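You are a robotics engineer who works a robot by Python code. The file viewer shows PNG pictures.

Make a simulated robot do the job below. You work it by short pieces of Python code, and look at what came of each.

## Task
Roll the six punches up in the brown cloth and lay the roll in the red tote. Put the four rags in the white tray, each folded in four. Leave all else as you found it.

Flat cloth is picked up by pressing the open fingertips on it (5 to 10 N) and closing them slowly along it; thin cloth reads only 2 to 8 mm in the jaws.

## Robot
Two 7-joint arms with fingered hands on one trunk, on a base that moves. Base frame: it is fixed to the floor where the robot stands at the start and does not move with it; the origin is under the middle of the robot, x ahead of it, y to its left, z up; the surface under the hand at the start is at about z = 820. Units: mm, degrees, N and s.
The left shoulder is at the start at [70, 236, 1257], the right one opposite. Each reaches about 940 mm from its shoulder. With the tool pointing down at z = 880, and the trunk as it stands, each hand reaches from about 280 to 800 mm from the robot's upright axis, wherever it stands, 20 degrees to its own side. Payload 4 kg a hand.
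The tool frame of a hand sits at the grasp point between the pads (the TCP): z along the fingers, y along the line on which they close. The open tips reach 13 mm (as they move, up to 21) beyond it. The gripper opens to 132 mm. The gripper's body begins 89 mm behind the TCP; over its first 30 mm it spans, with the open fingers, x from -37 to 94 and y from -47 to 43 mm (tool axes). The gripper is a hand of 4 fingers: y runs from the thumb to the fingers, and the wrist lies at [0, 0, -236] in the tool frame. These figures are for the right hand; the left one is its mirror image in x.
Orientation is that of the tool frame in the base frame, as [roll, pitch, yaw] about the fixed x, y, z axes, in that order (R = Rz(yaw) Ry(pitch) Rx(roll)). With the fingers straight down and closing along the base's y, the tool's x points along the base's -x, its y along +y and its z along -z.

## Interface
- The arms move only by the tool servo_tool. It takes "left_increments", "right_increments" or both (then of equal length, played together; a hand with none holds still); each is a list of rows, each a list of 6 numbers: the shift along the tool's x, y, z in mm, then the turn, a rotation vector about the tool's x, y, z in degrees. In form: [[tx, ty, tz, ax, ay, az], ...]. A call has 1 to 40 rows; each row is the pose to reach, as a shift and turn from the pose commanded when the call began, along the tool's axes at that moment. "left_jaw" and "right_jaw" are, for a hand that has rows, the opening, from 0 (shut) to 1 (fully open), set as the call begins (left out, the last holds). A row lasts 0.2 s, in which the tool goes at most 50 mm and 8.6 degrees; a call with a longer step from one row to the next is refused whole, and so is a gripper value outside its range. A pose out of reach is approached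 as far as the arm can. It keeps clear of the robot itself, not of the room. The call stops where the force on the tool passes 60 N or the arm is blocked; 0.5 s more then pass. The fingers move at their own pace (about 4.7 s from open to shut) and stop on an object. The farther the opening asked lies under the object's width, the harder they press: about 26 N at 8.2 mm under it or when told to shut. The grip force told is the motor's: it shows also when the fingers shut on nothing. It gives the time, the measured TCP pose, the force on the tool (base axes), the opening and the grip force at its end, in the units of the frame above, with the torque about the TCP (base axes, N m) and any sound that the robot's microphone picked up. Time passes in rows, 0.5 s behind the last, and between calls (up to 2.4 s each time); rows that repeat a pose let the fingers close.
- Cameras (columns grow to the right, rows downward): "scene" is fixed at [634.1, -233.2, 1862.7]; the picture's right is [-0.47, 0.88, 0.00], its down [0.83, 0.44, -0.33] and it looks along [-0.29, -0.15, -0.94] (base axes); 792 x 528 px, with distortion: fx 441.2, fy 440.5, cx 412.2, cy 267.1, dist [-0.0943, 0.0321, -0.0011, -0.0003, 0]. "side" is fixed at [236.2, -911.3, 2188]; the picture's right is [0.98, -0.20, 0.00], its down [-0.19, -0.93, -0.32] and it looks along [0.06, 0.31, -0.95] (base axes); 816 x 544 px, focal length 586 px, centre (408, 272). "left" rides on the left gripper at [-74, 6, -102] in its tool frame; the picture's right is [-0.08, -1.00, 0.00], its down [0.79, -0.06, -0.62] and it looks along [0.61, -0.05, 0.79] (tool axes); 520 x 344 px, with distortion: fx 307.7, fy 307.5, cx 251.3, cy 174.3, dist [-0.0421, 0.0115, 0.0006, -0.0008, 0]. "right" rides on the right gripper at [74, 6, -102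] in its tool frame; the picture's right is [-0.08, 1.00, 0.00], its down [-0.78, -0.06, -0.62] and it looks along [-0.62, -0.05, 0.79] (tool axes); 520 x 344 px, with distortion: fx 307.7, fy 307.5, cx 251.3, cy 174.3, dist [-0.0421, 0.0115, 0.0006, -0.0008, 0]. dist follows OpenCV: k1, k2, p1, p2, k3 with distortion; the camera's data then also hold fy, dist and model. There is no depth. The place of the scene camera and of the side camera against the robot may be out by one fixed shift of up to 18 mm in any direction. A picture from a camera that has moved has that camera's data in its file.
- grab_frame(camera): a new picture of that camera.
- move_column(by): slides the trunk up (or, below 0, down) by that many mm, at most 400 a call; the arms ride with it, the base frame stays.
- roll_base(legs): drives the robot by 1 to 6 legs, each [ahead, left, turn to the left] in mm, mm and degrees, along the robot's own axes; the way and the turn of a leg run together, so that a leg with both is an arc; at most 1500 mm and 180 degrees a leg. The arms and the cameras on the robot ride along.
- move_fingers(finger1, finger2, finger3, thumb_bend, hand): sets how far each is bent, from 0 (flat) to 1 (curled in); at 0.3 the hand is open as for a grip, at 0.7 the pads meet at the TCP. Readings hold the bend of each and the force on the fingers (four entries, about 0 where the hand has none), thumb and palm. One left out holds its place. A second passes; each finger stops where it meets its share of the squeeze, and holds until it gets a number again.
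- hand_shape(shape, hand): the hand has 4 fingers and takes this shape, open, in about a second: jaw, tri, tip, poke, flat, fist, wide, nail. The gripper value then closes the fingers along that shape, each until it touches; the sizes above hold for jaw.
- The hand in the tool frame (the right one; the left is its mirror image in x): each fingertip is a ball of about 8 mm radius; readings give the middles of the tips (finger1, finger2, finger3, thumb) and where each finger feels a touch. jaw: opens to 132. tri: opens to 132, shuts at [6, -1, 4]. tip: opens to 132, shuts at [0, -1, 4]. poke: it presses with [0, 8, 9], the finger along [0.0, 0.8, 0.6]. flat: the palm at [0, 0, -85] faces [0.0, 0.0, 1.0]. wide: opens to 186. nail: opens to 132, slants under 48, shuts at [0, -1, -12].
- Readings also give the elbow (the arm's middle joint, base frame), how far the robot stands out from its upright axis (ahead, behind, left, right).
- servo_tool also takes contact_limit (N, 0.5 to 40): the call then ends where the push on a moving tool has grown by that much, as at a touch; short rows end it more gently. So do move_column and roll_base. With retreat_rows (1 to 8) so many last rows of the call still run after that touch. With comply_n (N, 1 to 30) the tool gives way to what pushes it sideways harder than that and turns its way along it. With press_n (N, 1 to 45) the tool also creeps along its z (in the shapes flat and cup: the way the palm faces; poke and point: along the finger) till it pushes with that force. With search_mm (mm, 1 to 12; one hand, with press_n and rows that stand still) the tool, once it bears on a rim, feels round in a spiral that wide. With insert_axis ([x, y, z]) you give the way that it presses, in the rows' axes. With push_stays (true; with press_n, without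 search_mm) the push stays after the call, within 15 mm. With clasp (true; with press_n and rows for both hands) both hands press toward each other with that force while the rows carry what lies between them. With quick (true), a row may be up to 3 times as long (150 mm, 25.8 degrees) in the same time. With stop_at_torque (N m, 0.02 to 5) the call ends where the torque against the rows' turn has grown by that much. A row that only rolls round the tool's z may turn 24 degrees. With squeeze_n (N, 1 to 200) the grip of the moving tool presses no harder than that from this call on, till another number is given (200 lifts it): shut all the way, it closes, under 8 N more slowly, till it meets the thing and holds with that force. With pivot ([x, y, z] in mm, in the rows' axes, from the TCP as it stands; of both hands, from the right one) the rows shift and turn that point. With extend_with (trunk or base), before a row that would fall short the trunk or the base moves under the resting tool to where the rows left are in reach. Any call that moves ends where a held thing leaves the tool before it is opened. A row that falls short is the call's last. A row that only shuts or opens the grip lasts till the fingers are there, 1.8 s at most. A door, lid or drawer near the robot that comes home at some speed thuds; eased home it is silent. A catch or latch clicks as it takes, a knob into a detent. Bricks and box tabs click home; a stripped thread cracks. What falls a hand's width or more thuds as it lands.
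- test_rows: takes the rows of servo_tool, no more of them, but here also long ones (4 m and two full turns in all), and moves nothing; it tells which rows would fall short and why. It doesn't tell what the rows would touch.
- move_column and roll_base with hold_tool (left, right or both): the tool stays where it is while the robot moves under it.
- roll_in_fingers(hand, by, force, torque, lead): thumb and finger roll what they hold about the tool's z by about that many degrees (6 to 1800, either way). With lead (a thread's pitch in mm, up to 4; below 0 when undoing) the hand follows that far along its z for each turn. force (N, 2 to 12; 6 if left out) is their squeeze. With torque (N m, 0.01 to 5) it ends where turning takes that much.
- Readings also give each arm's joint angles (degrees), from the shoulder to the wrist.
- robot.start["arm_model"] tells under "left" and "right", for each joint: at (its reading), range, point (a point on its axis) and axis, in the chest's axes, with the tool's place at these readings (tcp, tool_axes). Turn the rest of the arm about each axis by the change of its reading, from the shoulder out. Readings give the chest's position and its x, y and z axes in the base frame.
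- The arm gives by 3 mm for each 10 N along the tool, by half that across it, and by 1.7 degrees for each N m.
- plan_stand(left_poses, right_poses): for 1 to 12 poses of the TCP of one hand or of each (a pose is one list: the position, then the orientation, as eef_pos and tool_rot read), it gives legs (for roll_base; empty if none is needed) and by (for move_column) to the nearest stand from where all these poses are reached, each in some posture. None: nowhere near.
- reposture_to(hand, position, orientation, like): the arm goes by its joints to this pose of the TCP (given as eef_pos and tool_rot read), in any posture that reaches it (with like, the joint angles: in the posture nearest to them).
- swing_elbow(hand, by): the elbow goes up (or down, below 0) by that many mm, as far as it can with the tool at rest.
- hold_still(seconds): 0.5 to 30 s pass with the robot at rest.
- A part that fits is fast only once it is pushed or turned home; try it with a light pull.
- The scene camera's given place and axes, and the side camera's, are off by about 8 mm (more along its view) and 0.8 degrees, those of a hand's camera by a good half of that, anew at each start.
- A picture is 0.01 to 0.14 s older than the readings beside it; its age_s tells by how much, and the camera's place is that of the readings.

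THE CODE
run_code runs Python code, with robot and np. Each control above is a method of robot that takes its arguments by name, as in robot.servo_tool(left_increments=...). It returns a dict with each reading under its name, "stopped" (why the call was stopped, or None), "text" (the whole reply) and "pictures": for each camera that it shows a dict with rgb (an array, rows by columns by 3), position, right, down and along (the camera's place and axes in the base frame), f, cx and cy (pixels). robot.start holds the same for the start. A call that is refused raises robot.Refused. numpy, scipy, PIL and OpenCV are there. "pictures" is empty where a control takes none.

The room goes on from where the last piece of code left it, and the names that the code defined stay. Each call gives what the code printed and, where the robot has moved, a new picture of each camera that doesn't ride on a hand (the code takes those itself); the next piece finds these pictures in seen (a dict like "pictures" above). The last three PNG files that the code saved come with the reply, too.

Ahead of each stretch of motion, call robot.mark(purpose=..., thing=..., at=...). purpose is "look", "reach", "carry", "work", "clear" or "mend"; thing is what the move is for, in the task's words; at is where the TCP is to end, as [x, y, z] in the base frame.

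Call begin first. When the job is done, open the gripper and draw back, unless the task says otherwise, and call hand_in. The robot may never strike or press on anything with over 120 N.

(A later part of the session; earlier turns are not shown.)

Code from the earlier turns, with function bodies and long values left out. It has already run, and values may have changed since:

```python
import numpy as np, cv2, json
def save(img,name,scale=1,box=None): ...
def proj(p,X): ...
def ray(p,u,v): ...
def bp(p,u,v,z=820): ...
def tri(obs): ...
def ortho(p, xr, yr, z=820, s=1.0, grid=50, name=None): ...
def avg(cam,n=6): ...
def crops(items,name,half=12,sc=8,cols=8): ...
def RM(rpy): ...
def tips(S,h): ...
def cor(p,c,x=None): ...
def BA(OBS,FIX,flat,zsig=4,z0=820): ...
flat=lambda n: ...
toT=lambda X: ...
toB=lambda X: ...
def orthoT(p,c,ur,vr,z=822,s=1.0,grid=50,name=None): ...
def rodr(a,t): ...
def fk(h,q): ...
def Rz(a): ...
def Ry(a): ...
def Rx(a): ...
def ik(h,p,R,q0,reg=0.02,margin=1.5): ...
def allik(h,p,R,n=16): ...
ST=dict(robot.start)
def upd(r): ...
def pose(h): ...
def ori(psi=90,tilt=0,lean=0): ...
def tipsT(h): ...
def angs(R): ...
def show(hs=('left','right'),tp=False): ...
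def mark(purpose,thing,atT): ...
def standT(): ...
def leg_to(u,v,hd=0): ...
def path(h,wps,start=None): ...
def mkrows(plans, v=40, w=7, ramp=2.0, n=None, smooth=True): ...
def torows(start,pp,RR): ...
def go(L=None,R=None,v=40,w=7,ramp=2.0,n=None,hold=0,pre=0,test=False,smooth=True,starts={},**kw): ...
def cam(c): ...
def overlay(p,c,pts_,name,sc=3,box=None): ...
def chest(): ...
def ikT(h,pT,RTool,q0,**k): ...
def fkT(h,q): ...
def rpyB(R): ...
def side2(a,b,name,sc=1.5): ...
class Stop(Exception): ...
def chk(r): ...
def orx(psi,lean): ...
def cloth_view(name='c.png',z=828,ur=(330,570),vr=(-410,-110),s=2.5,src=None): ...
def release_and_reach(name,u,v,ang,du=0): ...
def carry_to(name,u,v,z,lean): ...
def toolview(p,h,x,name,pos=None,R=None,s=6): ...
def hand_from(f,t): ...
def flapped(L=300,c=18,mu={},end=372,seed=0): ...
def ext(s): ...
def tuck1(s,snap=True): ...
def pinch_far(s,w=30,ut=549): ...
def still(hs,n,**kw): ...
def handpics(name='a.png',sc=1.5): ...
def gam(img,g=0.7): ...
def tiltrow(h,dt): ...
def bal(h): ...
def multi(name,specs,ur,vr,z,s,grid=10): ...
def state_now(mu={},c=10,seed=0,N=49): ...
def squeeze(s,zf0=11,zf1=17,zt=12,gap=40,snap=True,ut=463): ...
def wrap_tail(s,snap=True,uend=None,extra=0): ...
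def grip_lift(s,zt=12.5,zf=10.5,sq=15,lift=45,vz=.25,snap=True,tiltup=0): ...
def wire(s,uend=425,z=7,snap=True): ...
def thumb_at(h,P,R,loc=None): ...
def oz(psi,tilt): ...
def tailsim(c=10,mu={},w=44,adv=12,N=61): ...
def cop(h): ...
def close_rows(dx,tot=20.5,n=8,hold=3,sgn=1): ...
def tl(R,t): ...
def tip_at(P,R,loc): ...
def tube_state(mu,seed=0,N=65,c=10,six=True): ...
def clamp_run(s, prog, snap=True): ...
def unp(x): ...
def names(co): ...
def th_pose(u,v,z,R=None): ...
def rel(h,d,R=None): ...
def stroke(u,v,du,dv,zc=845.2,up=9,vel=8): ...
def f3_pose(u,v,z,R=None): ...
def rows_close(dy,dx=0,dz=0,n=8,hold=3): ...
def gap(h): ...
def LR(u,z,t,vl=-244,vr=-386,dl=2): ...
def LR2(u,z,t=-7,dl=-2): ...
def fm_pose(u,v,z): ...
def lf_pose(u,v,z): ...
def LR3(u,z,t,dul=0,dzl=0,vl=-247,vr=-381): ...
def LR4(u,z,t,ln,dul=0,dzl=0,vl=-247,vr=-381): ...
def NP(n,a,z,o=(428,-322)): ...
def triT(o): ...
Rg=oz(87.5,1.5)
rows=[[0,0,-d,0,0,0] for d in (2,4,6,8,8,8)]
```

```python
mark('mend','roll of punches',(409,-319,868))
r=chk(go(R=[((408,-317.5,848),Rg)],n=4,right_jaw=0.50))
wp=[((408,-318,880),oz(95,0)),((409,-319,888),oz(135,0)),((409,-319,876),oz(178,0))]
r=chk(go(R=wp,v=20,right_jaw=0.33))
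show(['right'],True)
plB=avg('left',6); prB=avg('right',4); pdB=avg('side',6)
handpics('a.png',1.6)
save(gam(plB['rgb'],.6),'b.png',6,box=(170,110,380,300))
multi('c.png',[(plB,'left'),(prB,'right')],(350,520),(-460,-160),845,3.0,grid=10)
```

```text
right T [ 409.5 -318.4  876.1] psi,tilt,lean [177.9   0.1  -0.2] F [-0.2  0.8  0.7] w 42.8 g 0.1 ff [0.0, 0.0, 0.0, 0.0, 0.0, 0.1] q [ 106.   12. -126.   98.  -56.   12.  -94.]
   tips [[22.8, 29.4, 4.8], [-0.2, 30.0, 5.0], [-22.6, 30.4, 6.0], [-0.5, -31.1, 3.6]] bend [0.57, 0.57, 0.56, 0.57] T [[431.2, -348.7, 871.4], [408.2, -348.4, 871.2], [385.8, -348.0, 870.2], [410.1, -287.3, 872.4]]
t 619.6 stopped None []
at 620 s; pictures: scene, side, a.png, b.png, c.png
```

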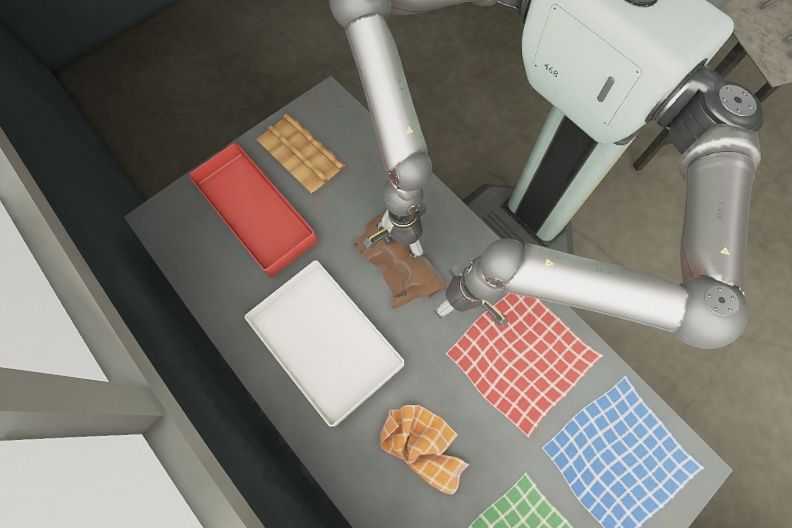

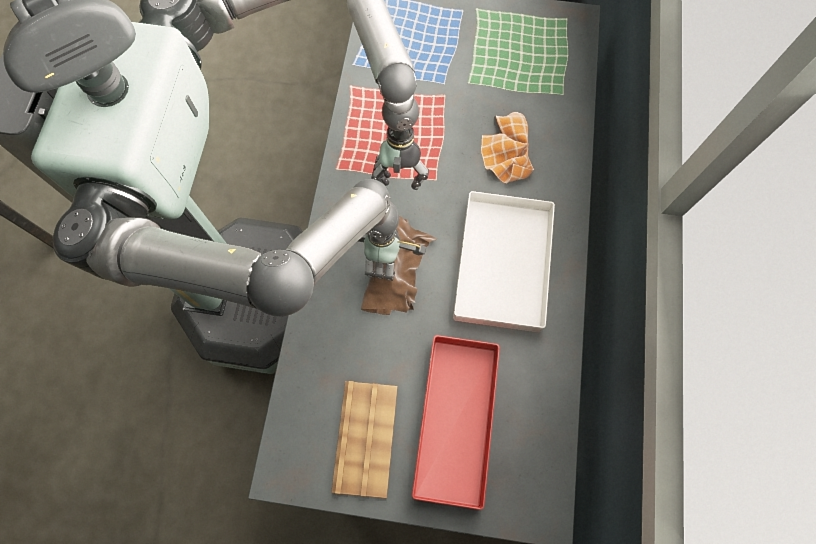

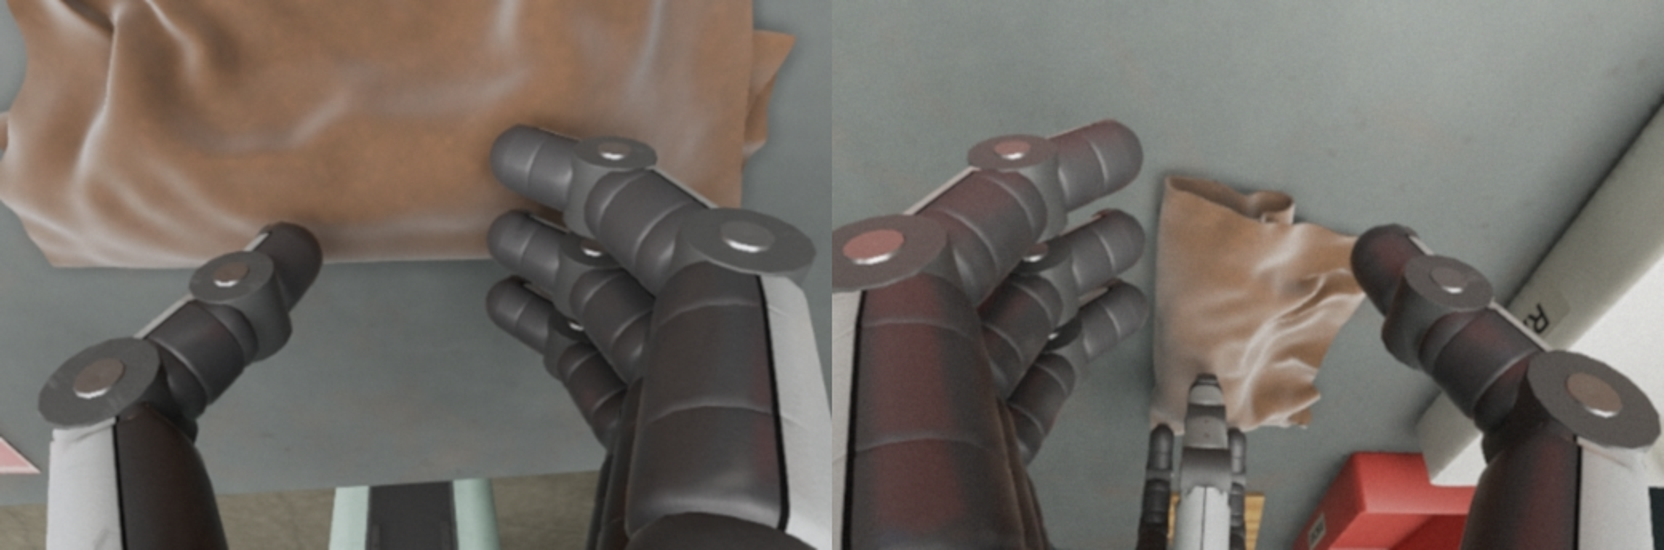

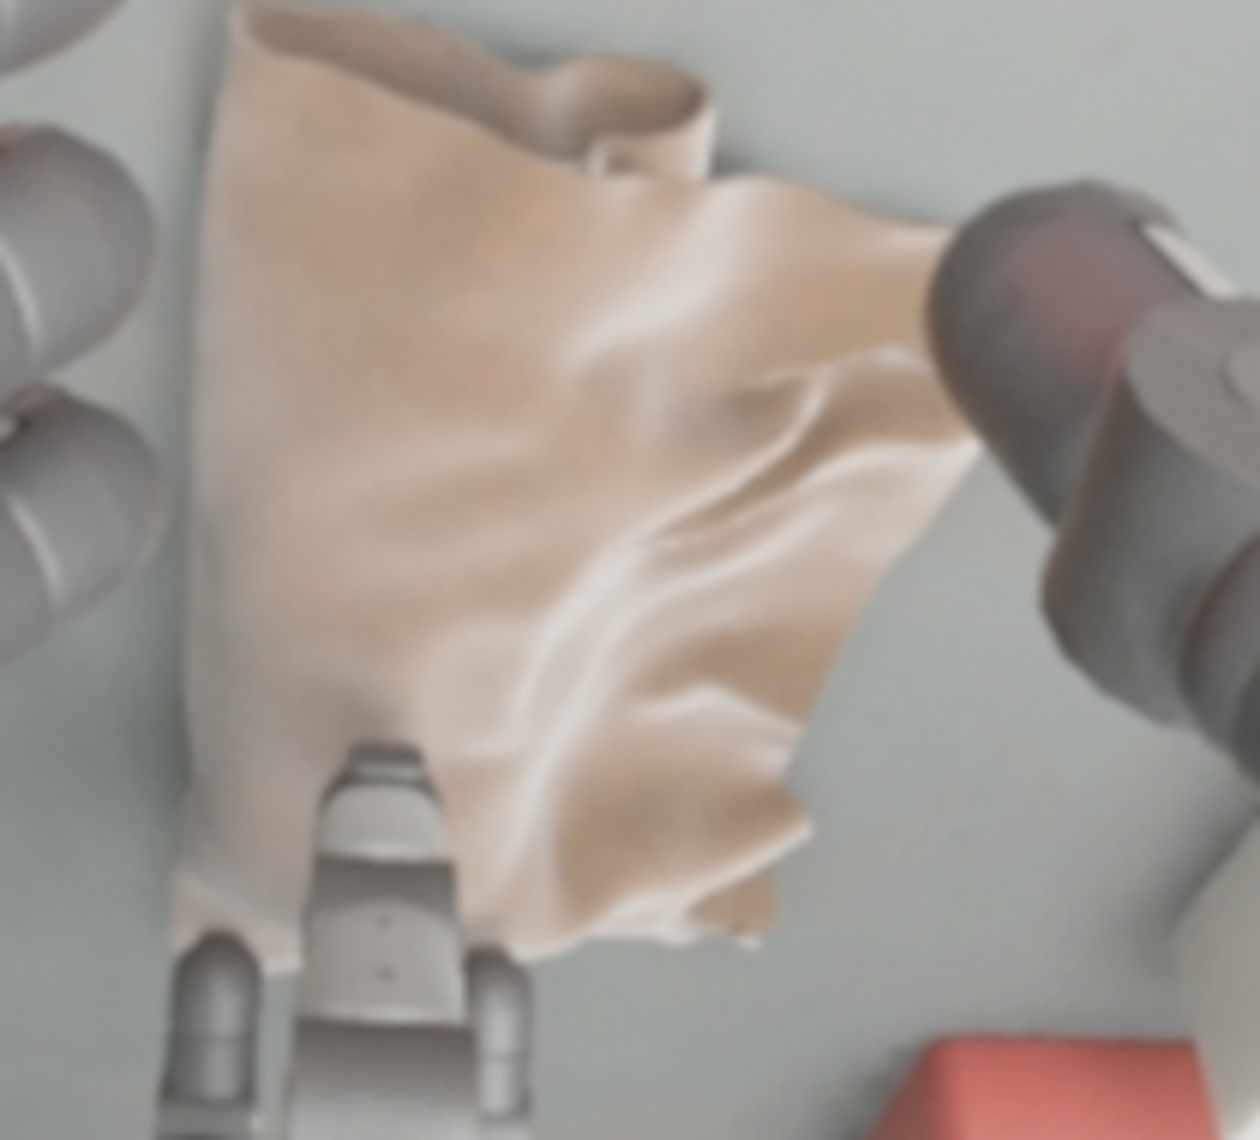

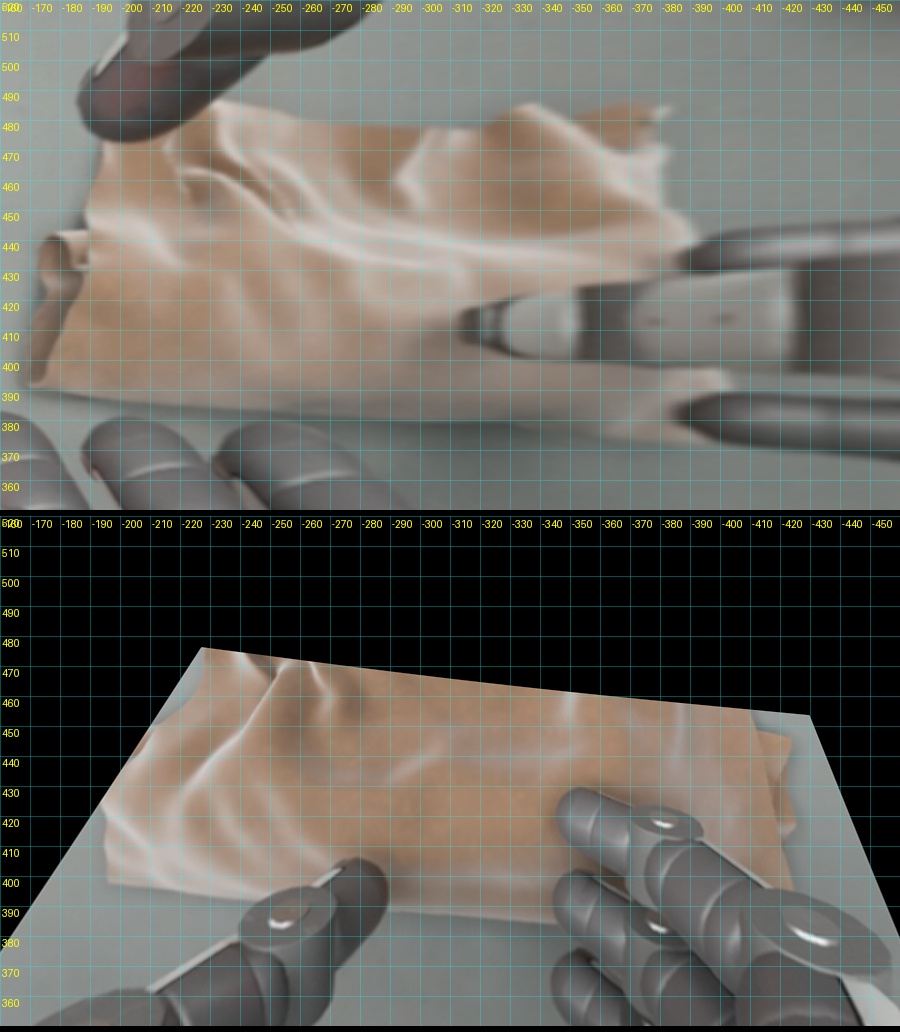

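```python
Rv=oz(178,0.6)
mark('reach','roll of punches',(409,-321,860))
r=chk(go(R=[((409.5,-321.5,864),Rv)],v=6))
r=chk(still(['right'],5,press_n=6))
show(['right'],True); print(cop('right'))
handpics('a.png',1.5)
```

```text
right T [ 409.4 -321.5  861.9] psi,tilt,lean [177.8  -0.3  -0.5] F [-0.3 -0.   6.2] w 43.2 g 0.2 ff [0.1, 0.0, 0.0, 0.0, 0.0, 0.0] q [ 105.   12. -126.   97.  -56.   10.  -94.]
   tips [[22.8, 29.4, 4.8], [-0.2, 30.0, 5.0], [-22.6, 30.4, 6.0], [-0.5, -31.1, 3.6]] bend [0.57, 0.57, 0.56, 0.57] T [[431.1, -351.8, 857.5], [408.1, -351.5, 857.2], [385.7, -351.1, 856.0], [410.1, -290.5, 858.0]]
t 621.9 stopped None []
[ 9.9 18.7]
at 622 s; pictures: scene, side, a.png
```

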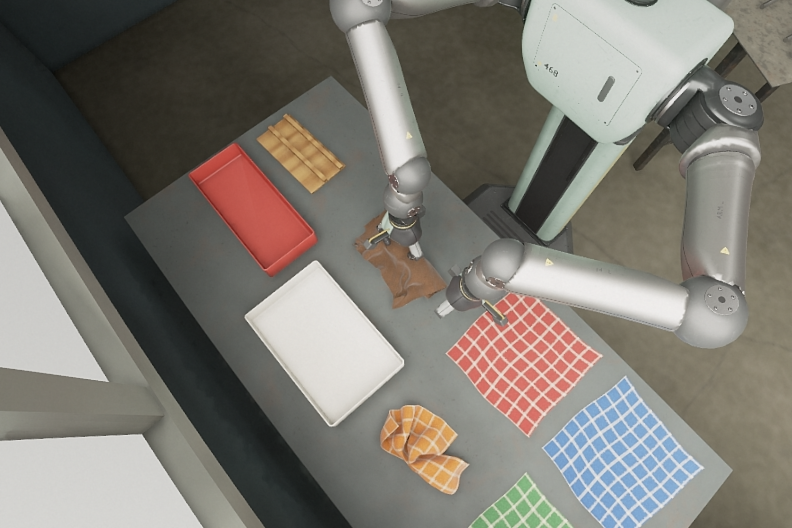

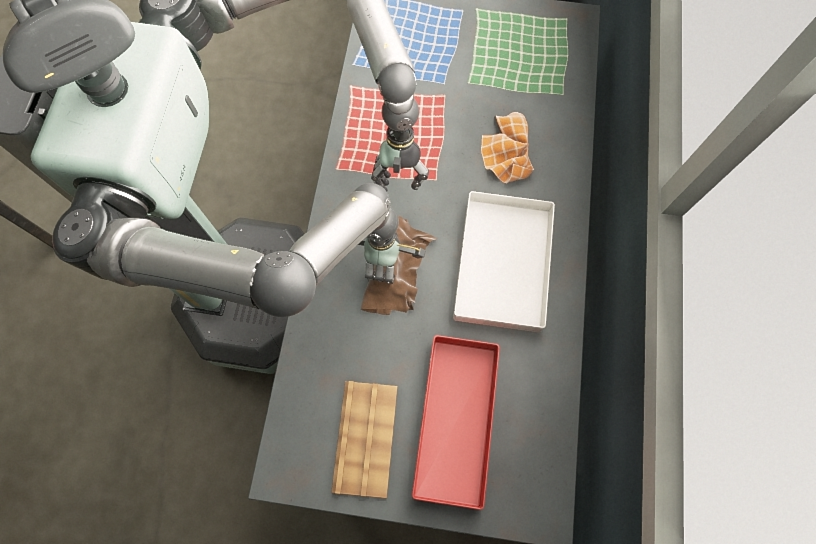

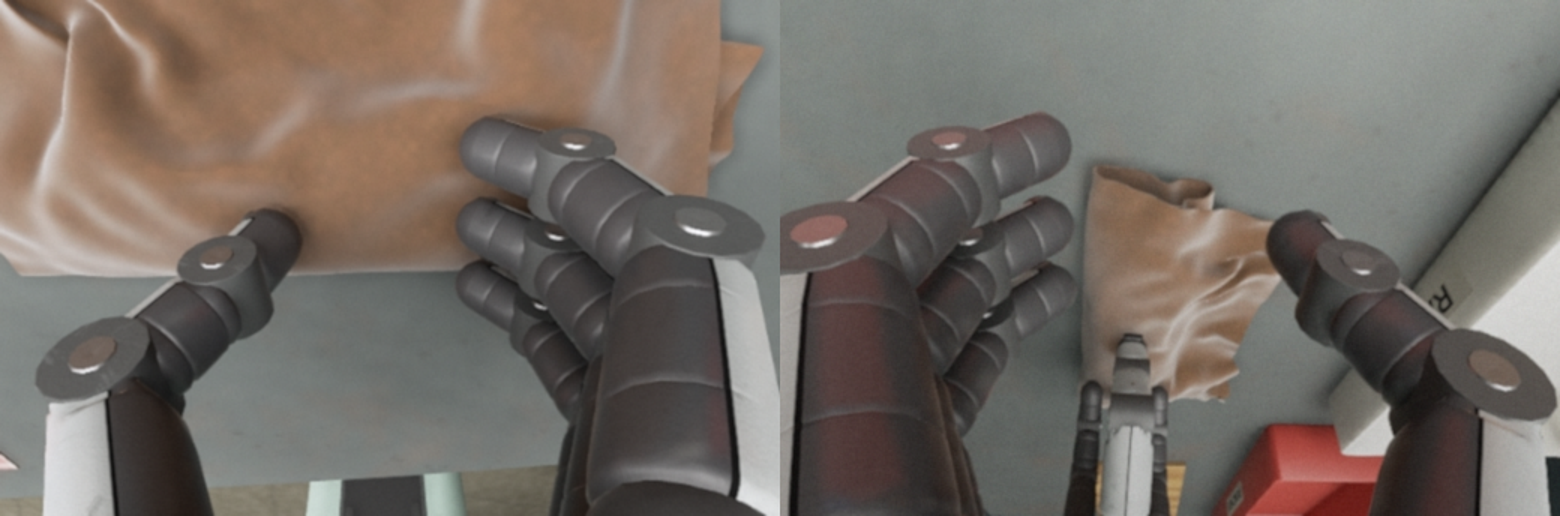

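```python
r=chk(upd(robot.servo_tool(right_increments=rows_close(0,1.2,n=4,hold=8),right_jaw=0,press_n=8,squeeze_n=11)))
show(['right'],True); print(gap('right'),cop('right'))
handpics('a.png',1.6)
```

```text
right T [ 410.1 -321.   861.9] psi,tilt,lean [178.    0.1   0.7] F [0.1 0.6 6.5] w 0.0 g 10.6 ff [0.0, 0.0, 0.1, 0.0, 0.0, 0.1] q [ 104.   13. -126.   97.  -55.   10.  -95.]
   tips [[23.4, -1.7, 4.3], [0.0, 6.6, 5.1], [-22.7, 0.4, 4.3], [-0.5, -11.0, 4.8]] bend [0.74, 0.7, 0.73, 0.69] T [[433.5, -320.0, 857.6], [409.8, -327.5, 856.7], [387.4, -320.5, 857.6], [409.9, -309.9, 857.2]]
t 624.8 stopped None []
17.6 [ 9.3 20.8]
at 625 s; pictures: scene, side, a.png
```

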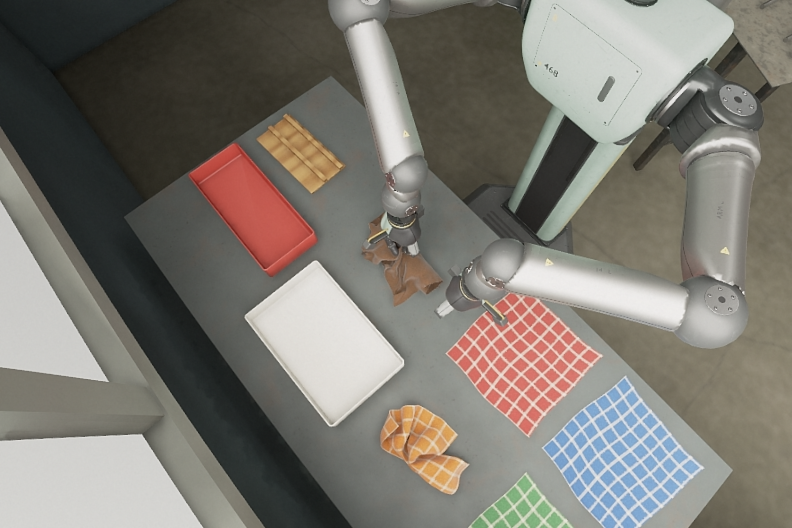

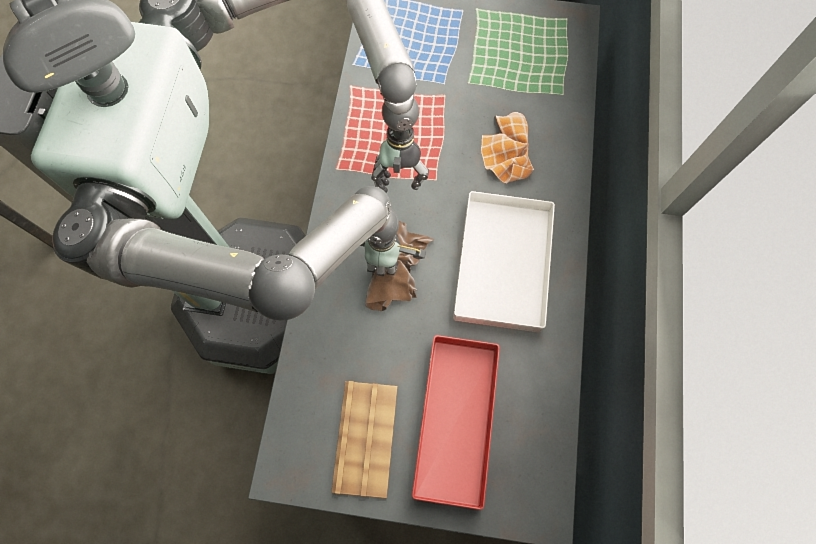

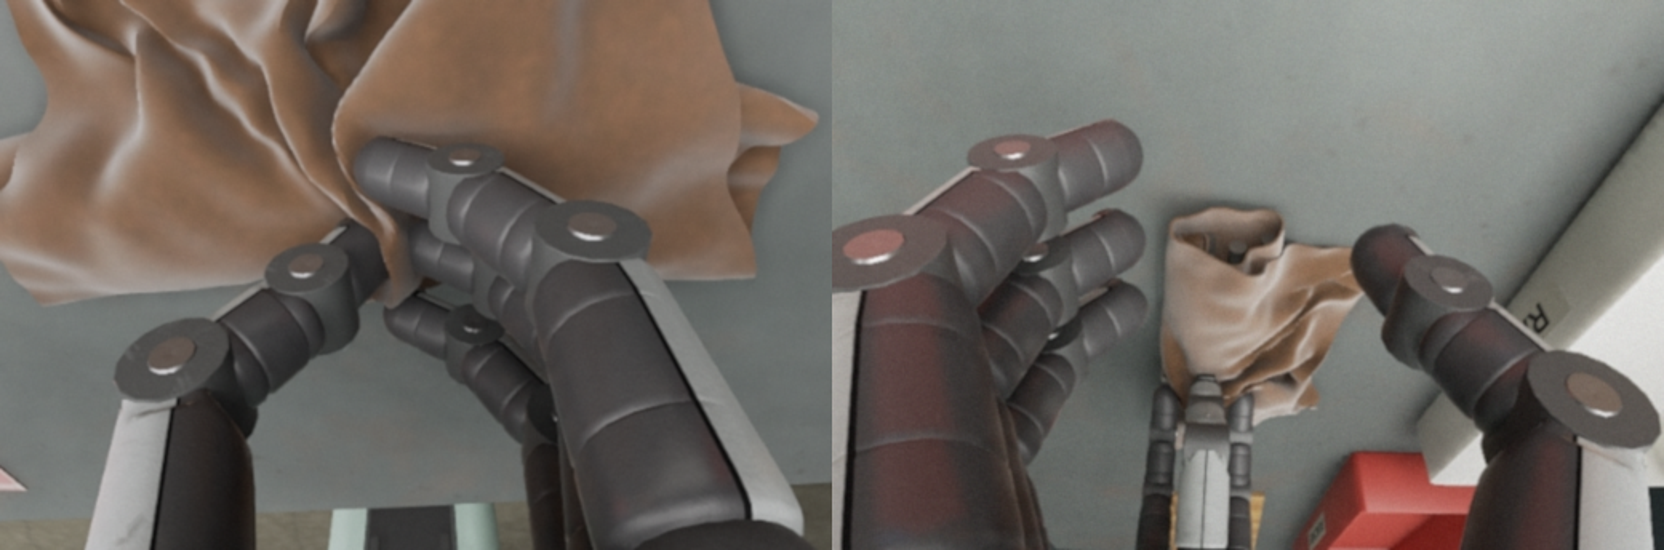

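```python
mark('carry','roll of punches',(410,-321,880))
r=chk(upd(robot.servo_tool(right_increments=[[0,0,-d,0,0,0] for d in (0,0,2,5,8,11,14,17,17,17)],right_jaw=0,squeeze_n=16)))
show(['right'],True); print(gap('right'),toT(ST['right_ft_torque']))
handpics('a.png',1.6)
```

```text
right T [ 409.4 -322.2  875.2] psi,tilt,lean [178.    0.2   0.6] F [ 0.3  1.6 -3.2] w 0.0 g 16.3 ff [0.0, 0.0, 0.0, 0.0, 0.0, 0.1] q [ 106.   13. -125.   98.  -56.   11.  -95.]
   tips [[23.2, -6.7, 1.1], [0.1, 11.9, 6.5], [-22.6, -5.7, 2.4], [-0.8, -6.2, 2.6]] bend [0.76, 0.68, 0.76, 0.71] T [[432.8, -316.3, 874.1], [409.1, -334.0, 868.6], [387.0, -315.6, 872.9], [408.8, -315.9, 872.7]]
t 627.1 stopped None []
18.5 [-0.11892712 -0.05344474 -0.01      ]
at 627 s; pictures: scene, side, a.png
```

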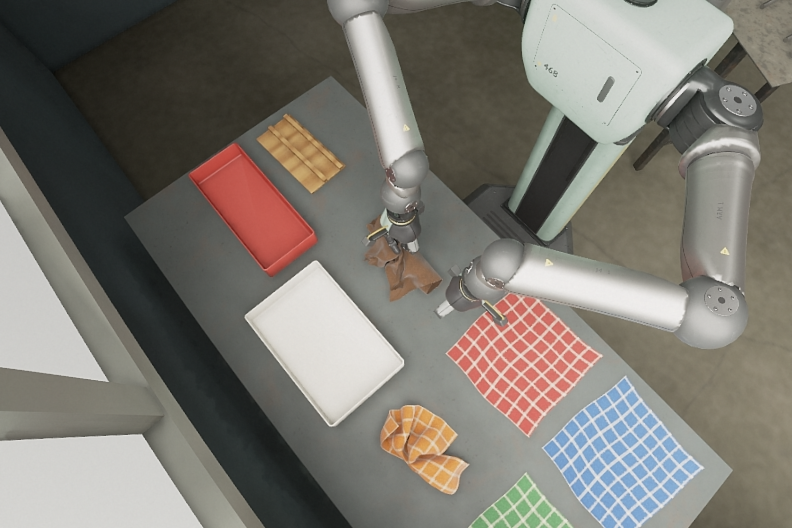

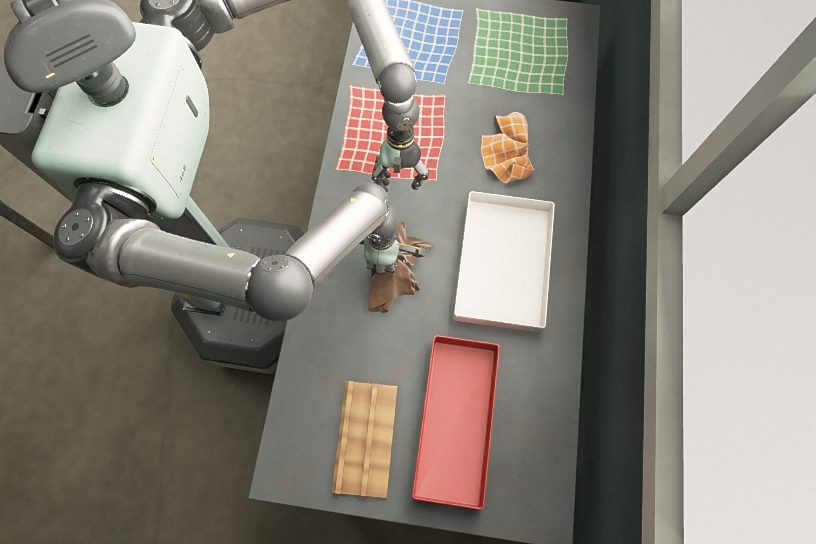

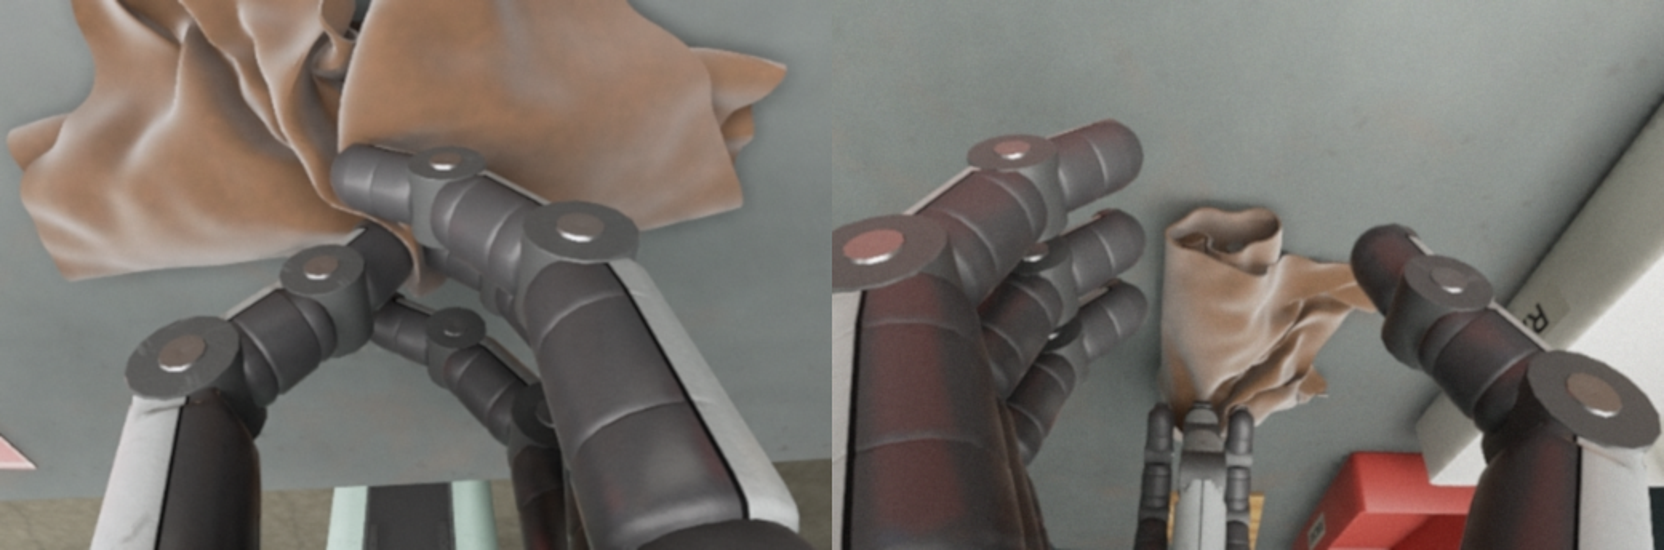

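```python
r=chk(upd(robot.servo_tool(right_increments=[[0,0,-d,0,0,0] for d in (2,5,8,11,13,13,13)])))
show(['right'],True); print(gap('right'),toT(ST['right_ft_torque']))
plA=avg('left',3); prA=avg('right',3)
if toT(ST['right_force'])[2]<-5:
    r=chk(upd(robot.servo_tool(right_increments=[[0,0,-d,0,0,0] for d in (2,5,8,10,10,10)])))
    show(['right'],True); print(gap('right'),toT(ST['right_ft_torque']))
plB=avg('left',3); prB=avg('right',3)
save(gam(np.vstack([prA['rgb'][:220],prB['rgb'][:220]]),.7),'a.png',2.6)
save(gam(np.hstack([plA['rgb'][90:300,170:380],plB['rgb'][90:300,170:380]]),.6),'b.png',3.8)
```

```text
right T [ 409.7 -322.1  887.5] psi,tilt,lean [178.    0.2   0.6] F [ 0.1  0.8 -4.3] w 0.0 g 15.9 ff [0.0, 0.0, 0.0, 0.0, 0.0, 0.0] q [ 107.   14. -125.   99.  -57.   12.  -95.]
   tips [[22.8, -8.0, 1.4], [0.6, 11.8, 6.9], [-23.3, -7.3, 2.2], [0.6, -5.1, 0.6]] bend [0.77, 0.67, 0.76, 0.73] T [[432.8, -314.9, 886.1], [409.9, -333.9, 880.5], [386.7, -314.0, 885.5], [410.5, -317.1, 887.0]]
t 628.6 stopped None []
18.0 [-0.10613093 -0.05946617 -0.01      ]
at 629 s; pictures: scene, side, a.png, b.png
```

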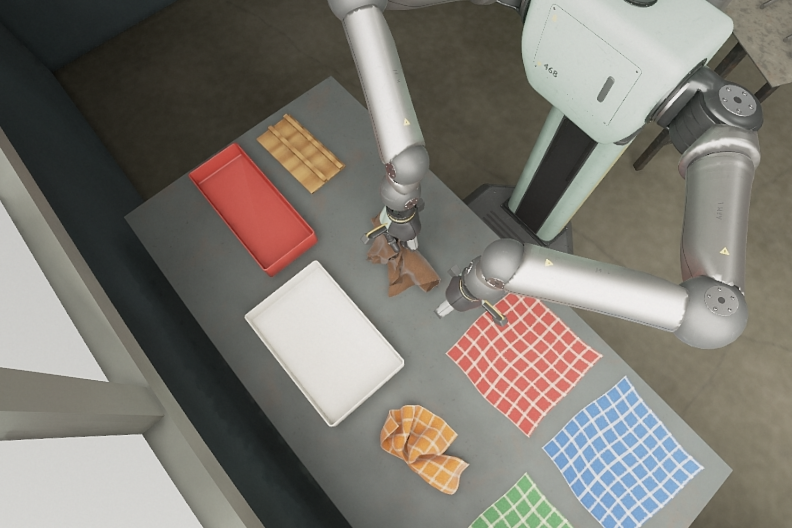

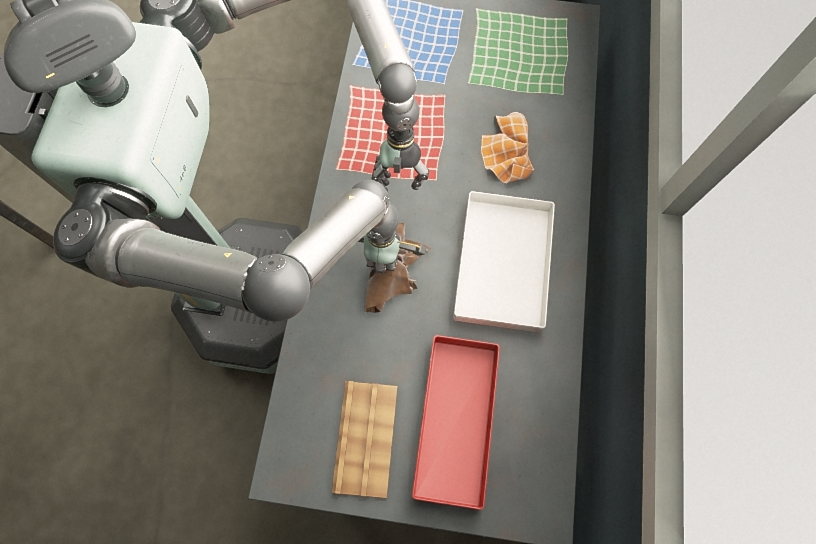

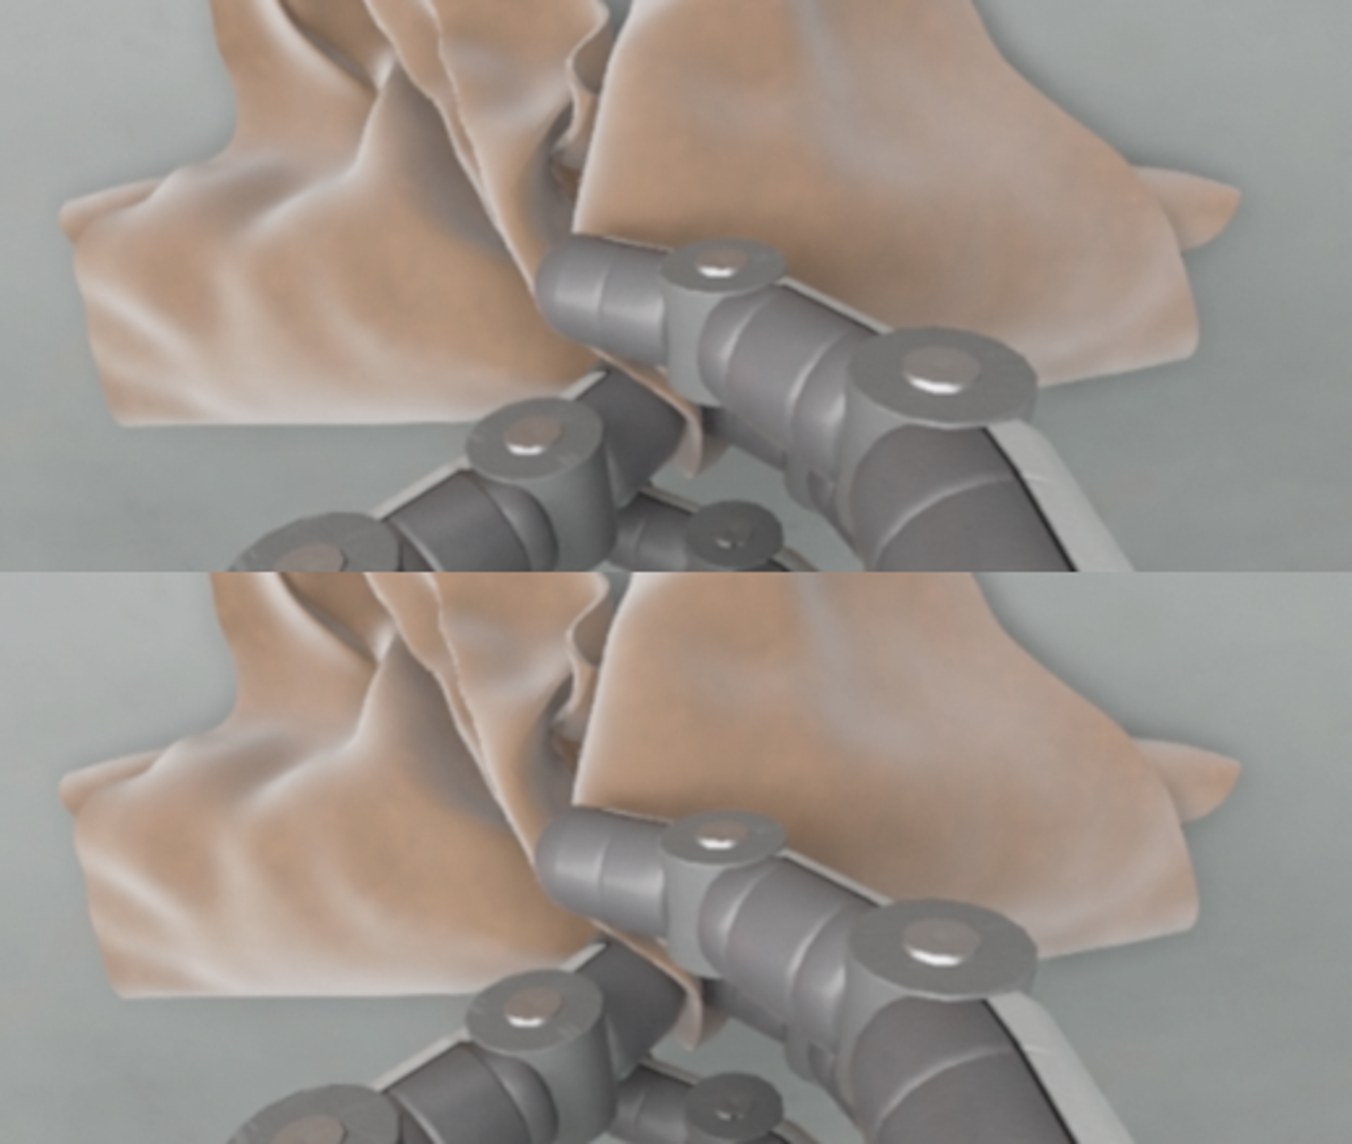

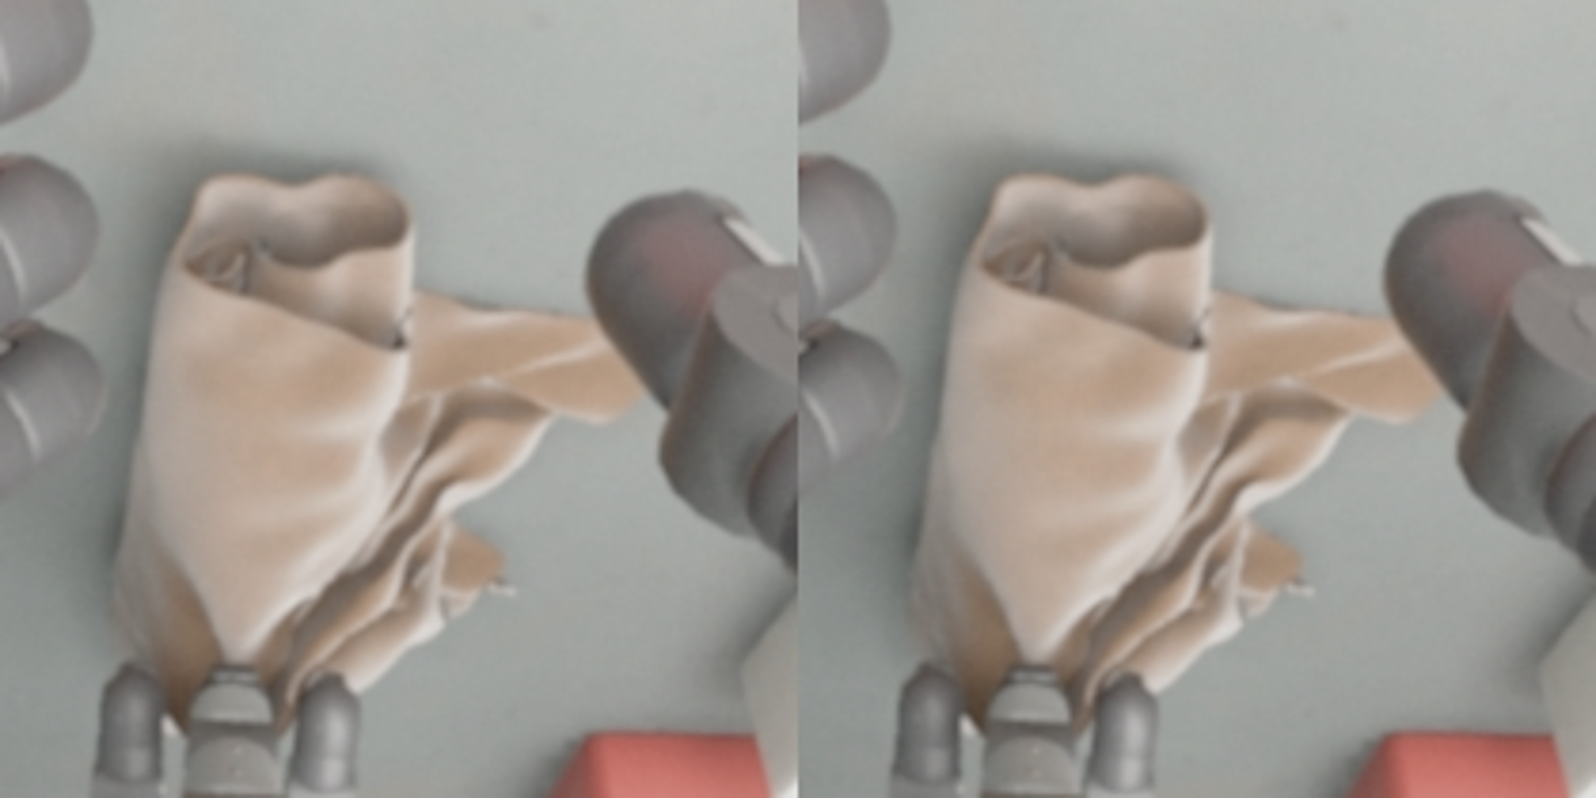

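```python
psB=avg('scene',6); pdB=avg('side',6)
pr_=cor(prB,'right'); pl_=cor(plB,'left'); ps_=cor(psB,'scene'); pd_=cor(pdB,'side')
print('left far fold',triT([(pr_,62/2.6,212/2.6),(pl_,170+410/3.8,90+215/3.8)]))
print('left near',triT([(pr_,118/2.6,422/2.6),(pl_,170+182/3.8,90+250/3.8)]))
for z in (822,830,840): print(z,toT(bp(pr_,1240/2.6,190/2.6,z)).round(0),toT(bp(pr_,1197/2.6,350/2.6,z)).round(0))
multi('c.png',[(psB,'scene'),(pdB,'side'),(prB,'right')],(350,520),(-460,-160),826,3.0,grid=10)
```

```text
left far fold (array([ 439. , -203.9,  837.1]), array([0.9, 0.9]))
left near (array([ 397.2, -202. ,  852.1]), array([0.7, 0.7]))
822 [ 411. -449.  822.] [ 370. -451.  822.]
830 [ 414. -443.  830.] [ 376. -446.  830.]
840 [ 419. -436.  840.] [ 383. -438.  840.]
at 629 s; pictures: c.png
```

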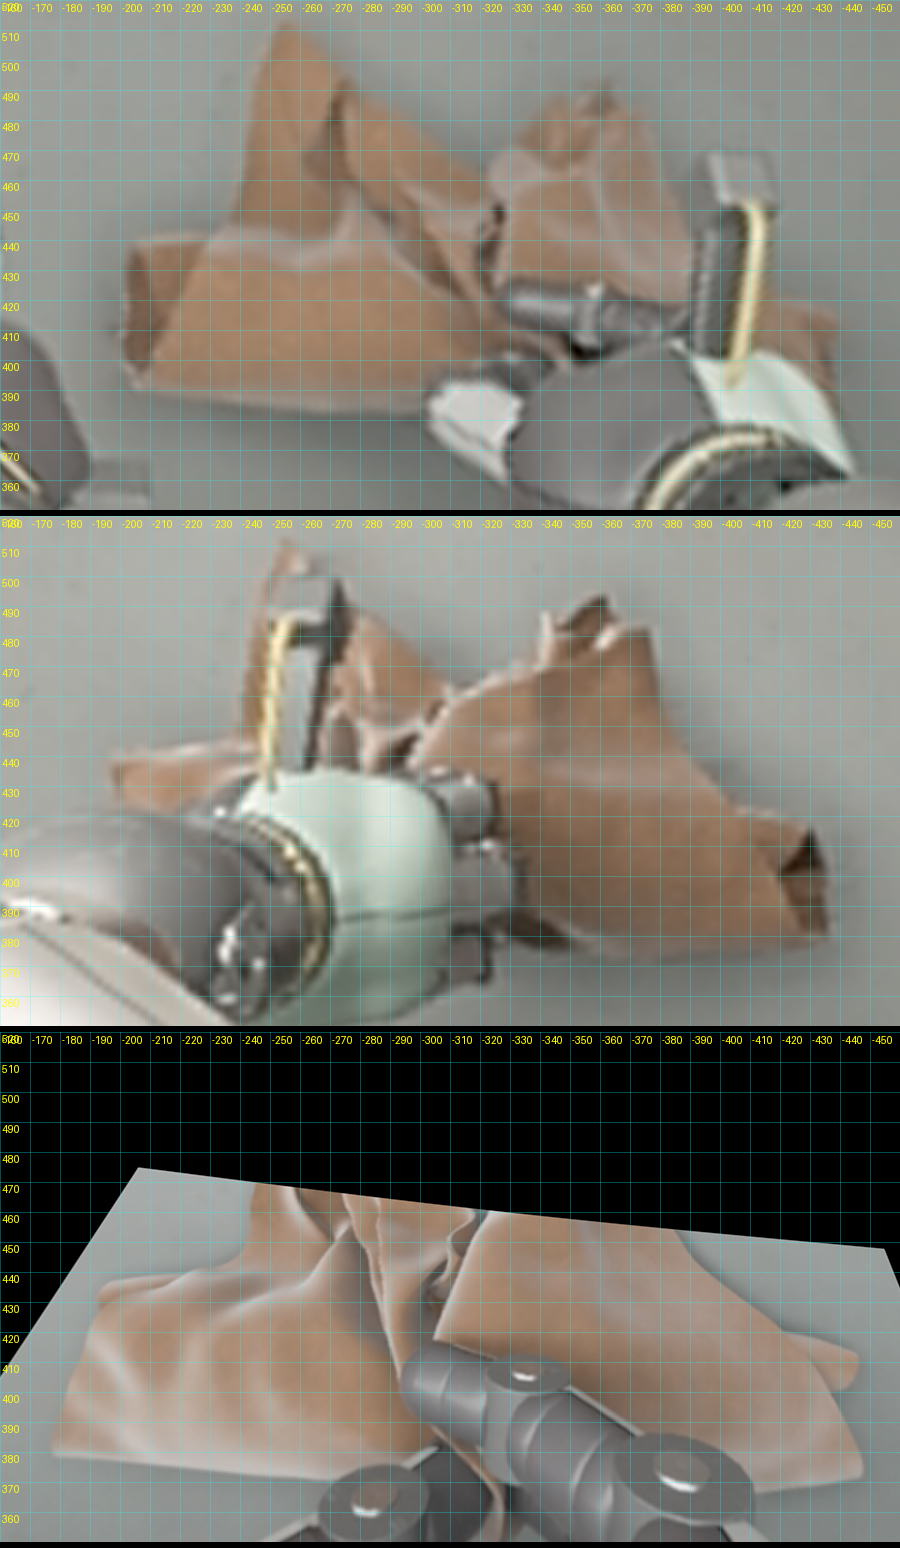

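```python
r=chk(upd(robot.servo_tool(right_increments=[[0,0,-d,0,0,0] for d in (2,5,8,11,12,12,12)])))
show(['right'],True); print(gap('right'),toT(ST['right_ft_torque']))
plB=avg('left',3); prB=avg('right',3); psB=avg('scene',4); pdB=avg('side',4)
save(gam(np.vstack([prA['rgb'][:220],prB['rgb'][:220]]),.7),'a.png',2.6)
save(gam(np.hstack([plA['rgb'][90:300,170:380],plB['rgb'][90:300,170:380]]),.6),'b.png',3.8)
multi('c.png',[(psB,'scene'),(pdB,'side'),(prB,'right')],(350,520),(-460,-160),836,3.0,grid=10)
```

```text
right T [ 409.4 -322.3  903.2] psi,tilt,lean [178.    0.2   0.6] F [-0.4  0.7 -0.5] w 0.0 g 16.6 ff [0.1, 0.1, 0.1, 0.0, 0.1, 0.0] q [ 109.   14. -124.  100.  -58.   13.  -94.]
   tips [[22.8, -8.0, 1.4], [0.0, 11.6, 8.7], [-23.3, -7.3, 2.2], [0.1, -2.7, 0.7]] bend [0.77, 0.66, 0.76, 0.73] T [[432.4, -315.1, 901.8], [408.9, -333.8, 894.4], [386.3, -314.2, 901.2], [409.6, -319.6, 902.5]]
t 630.2 stopped None []
16.4 [-0.09408808 -0.03387379  0.        ]
at 630 s; pictures: scene, side, a.png, b.png, c.png
```

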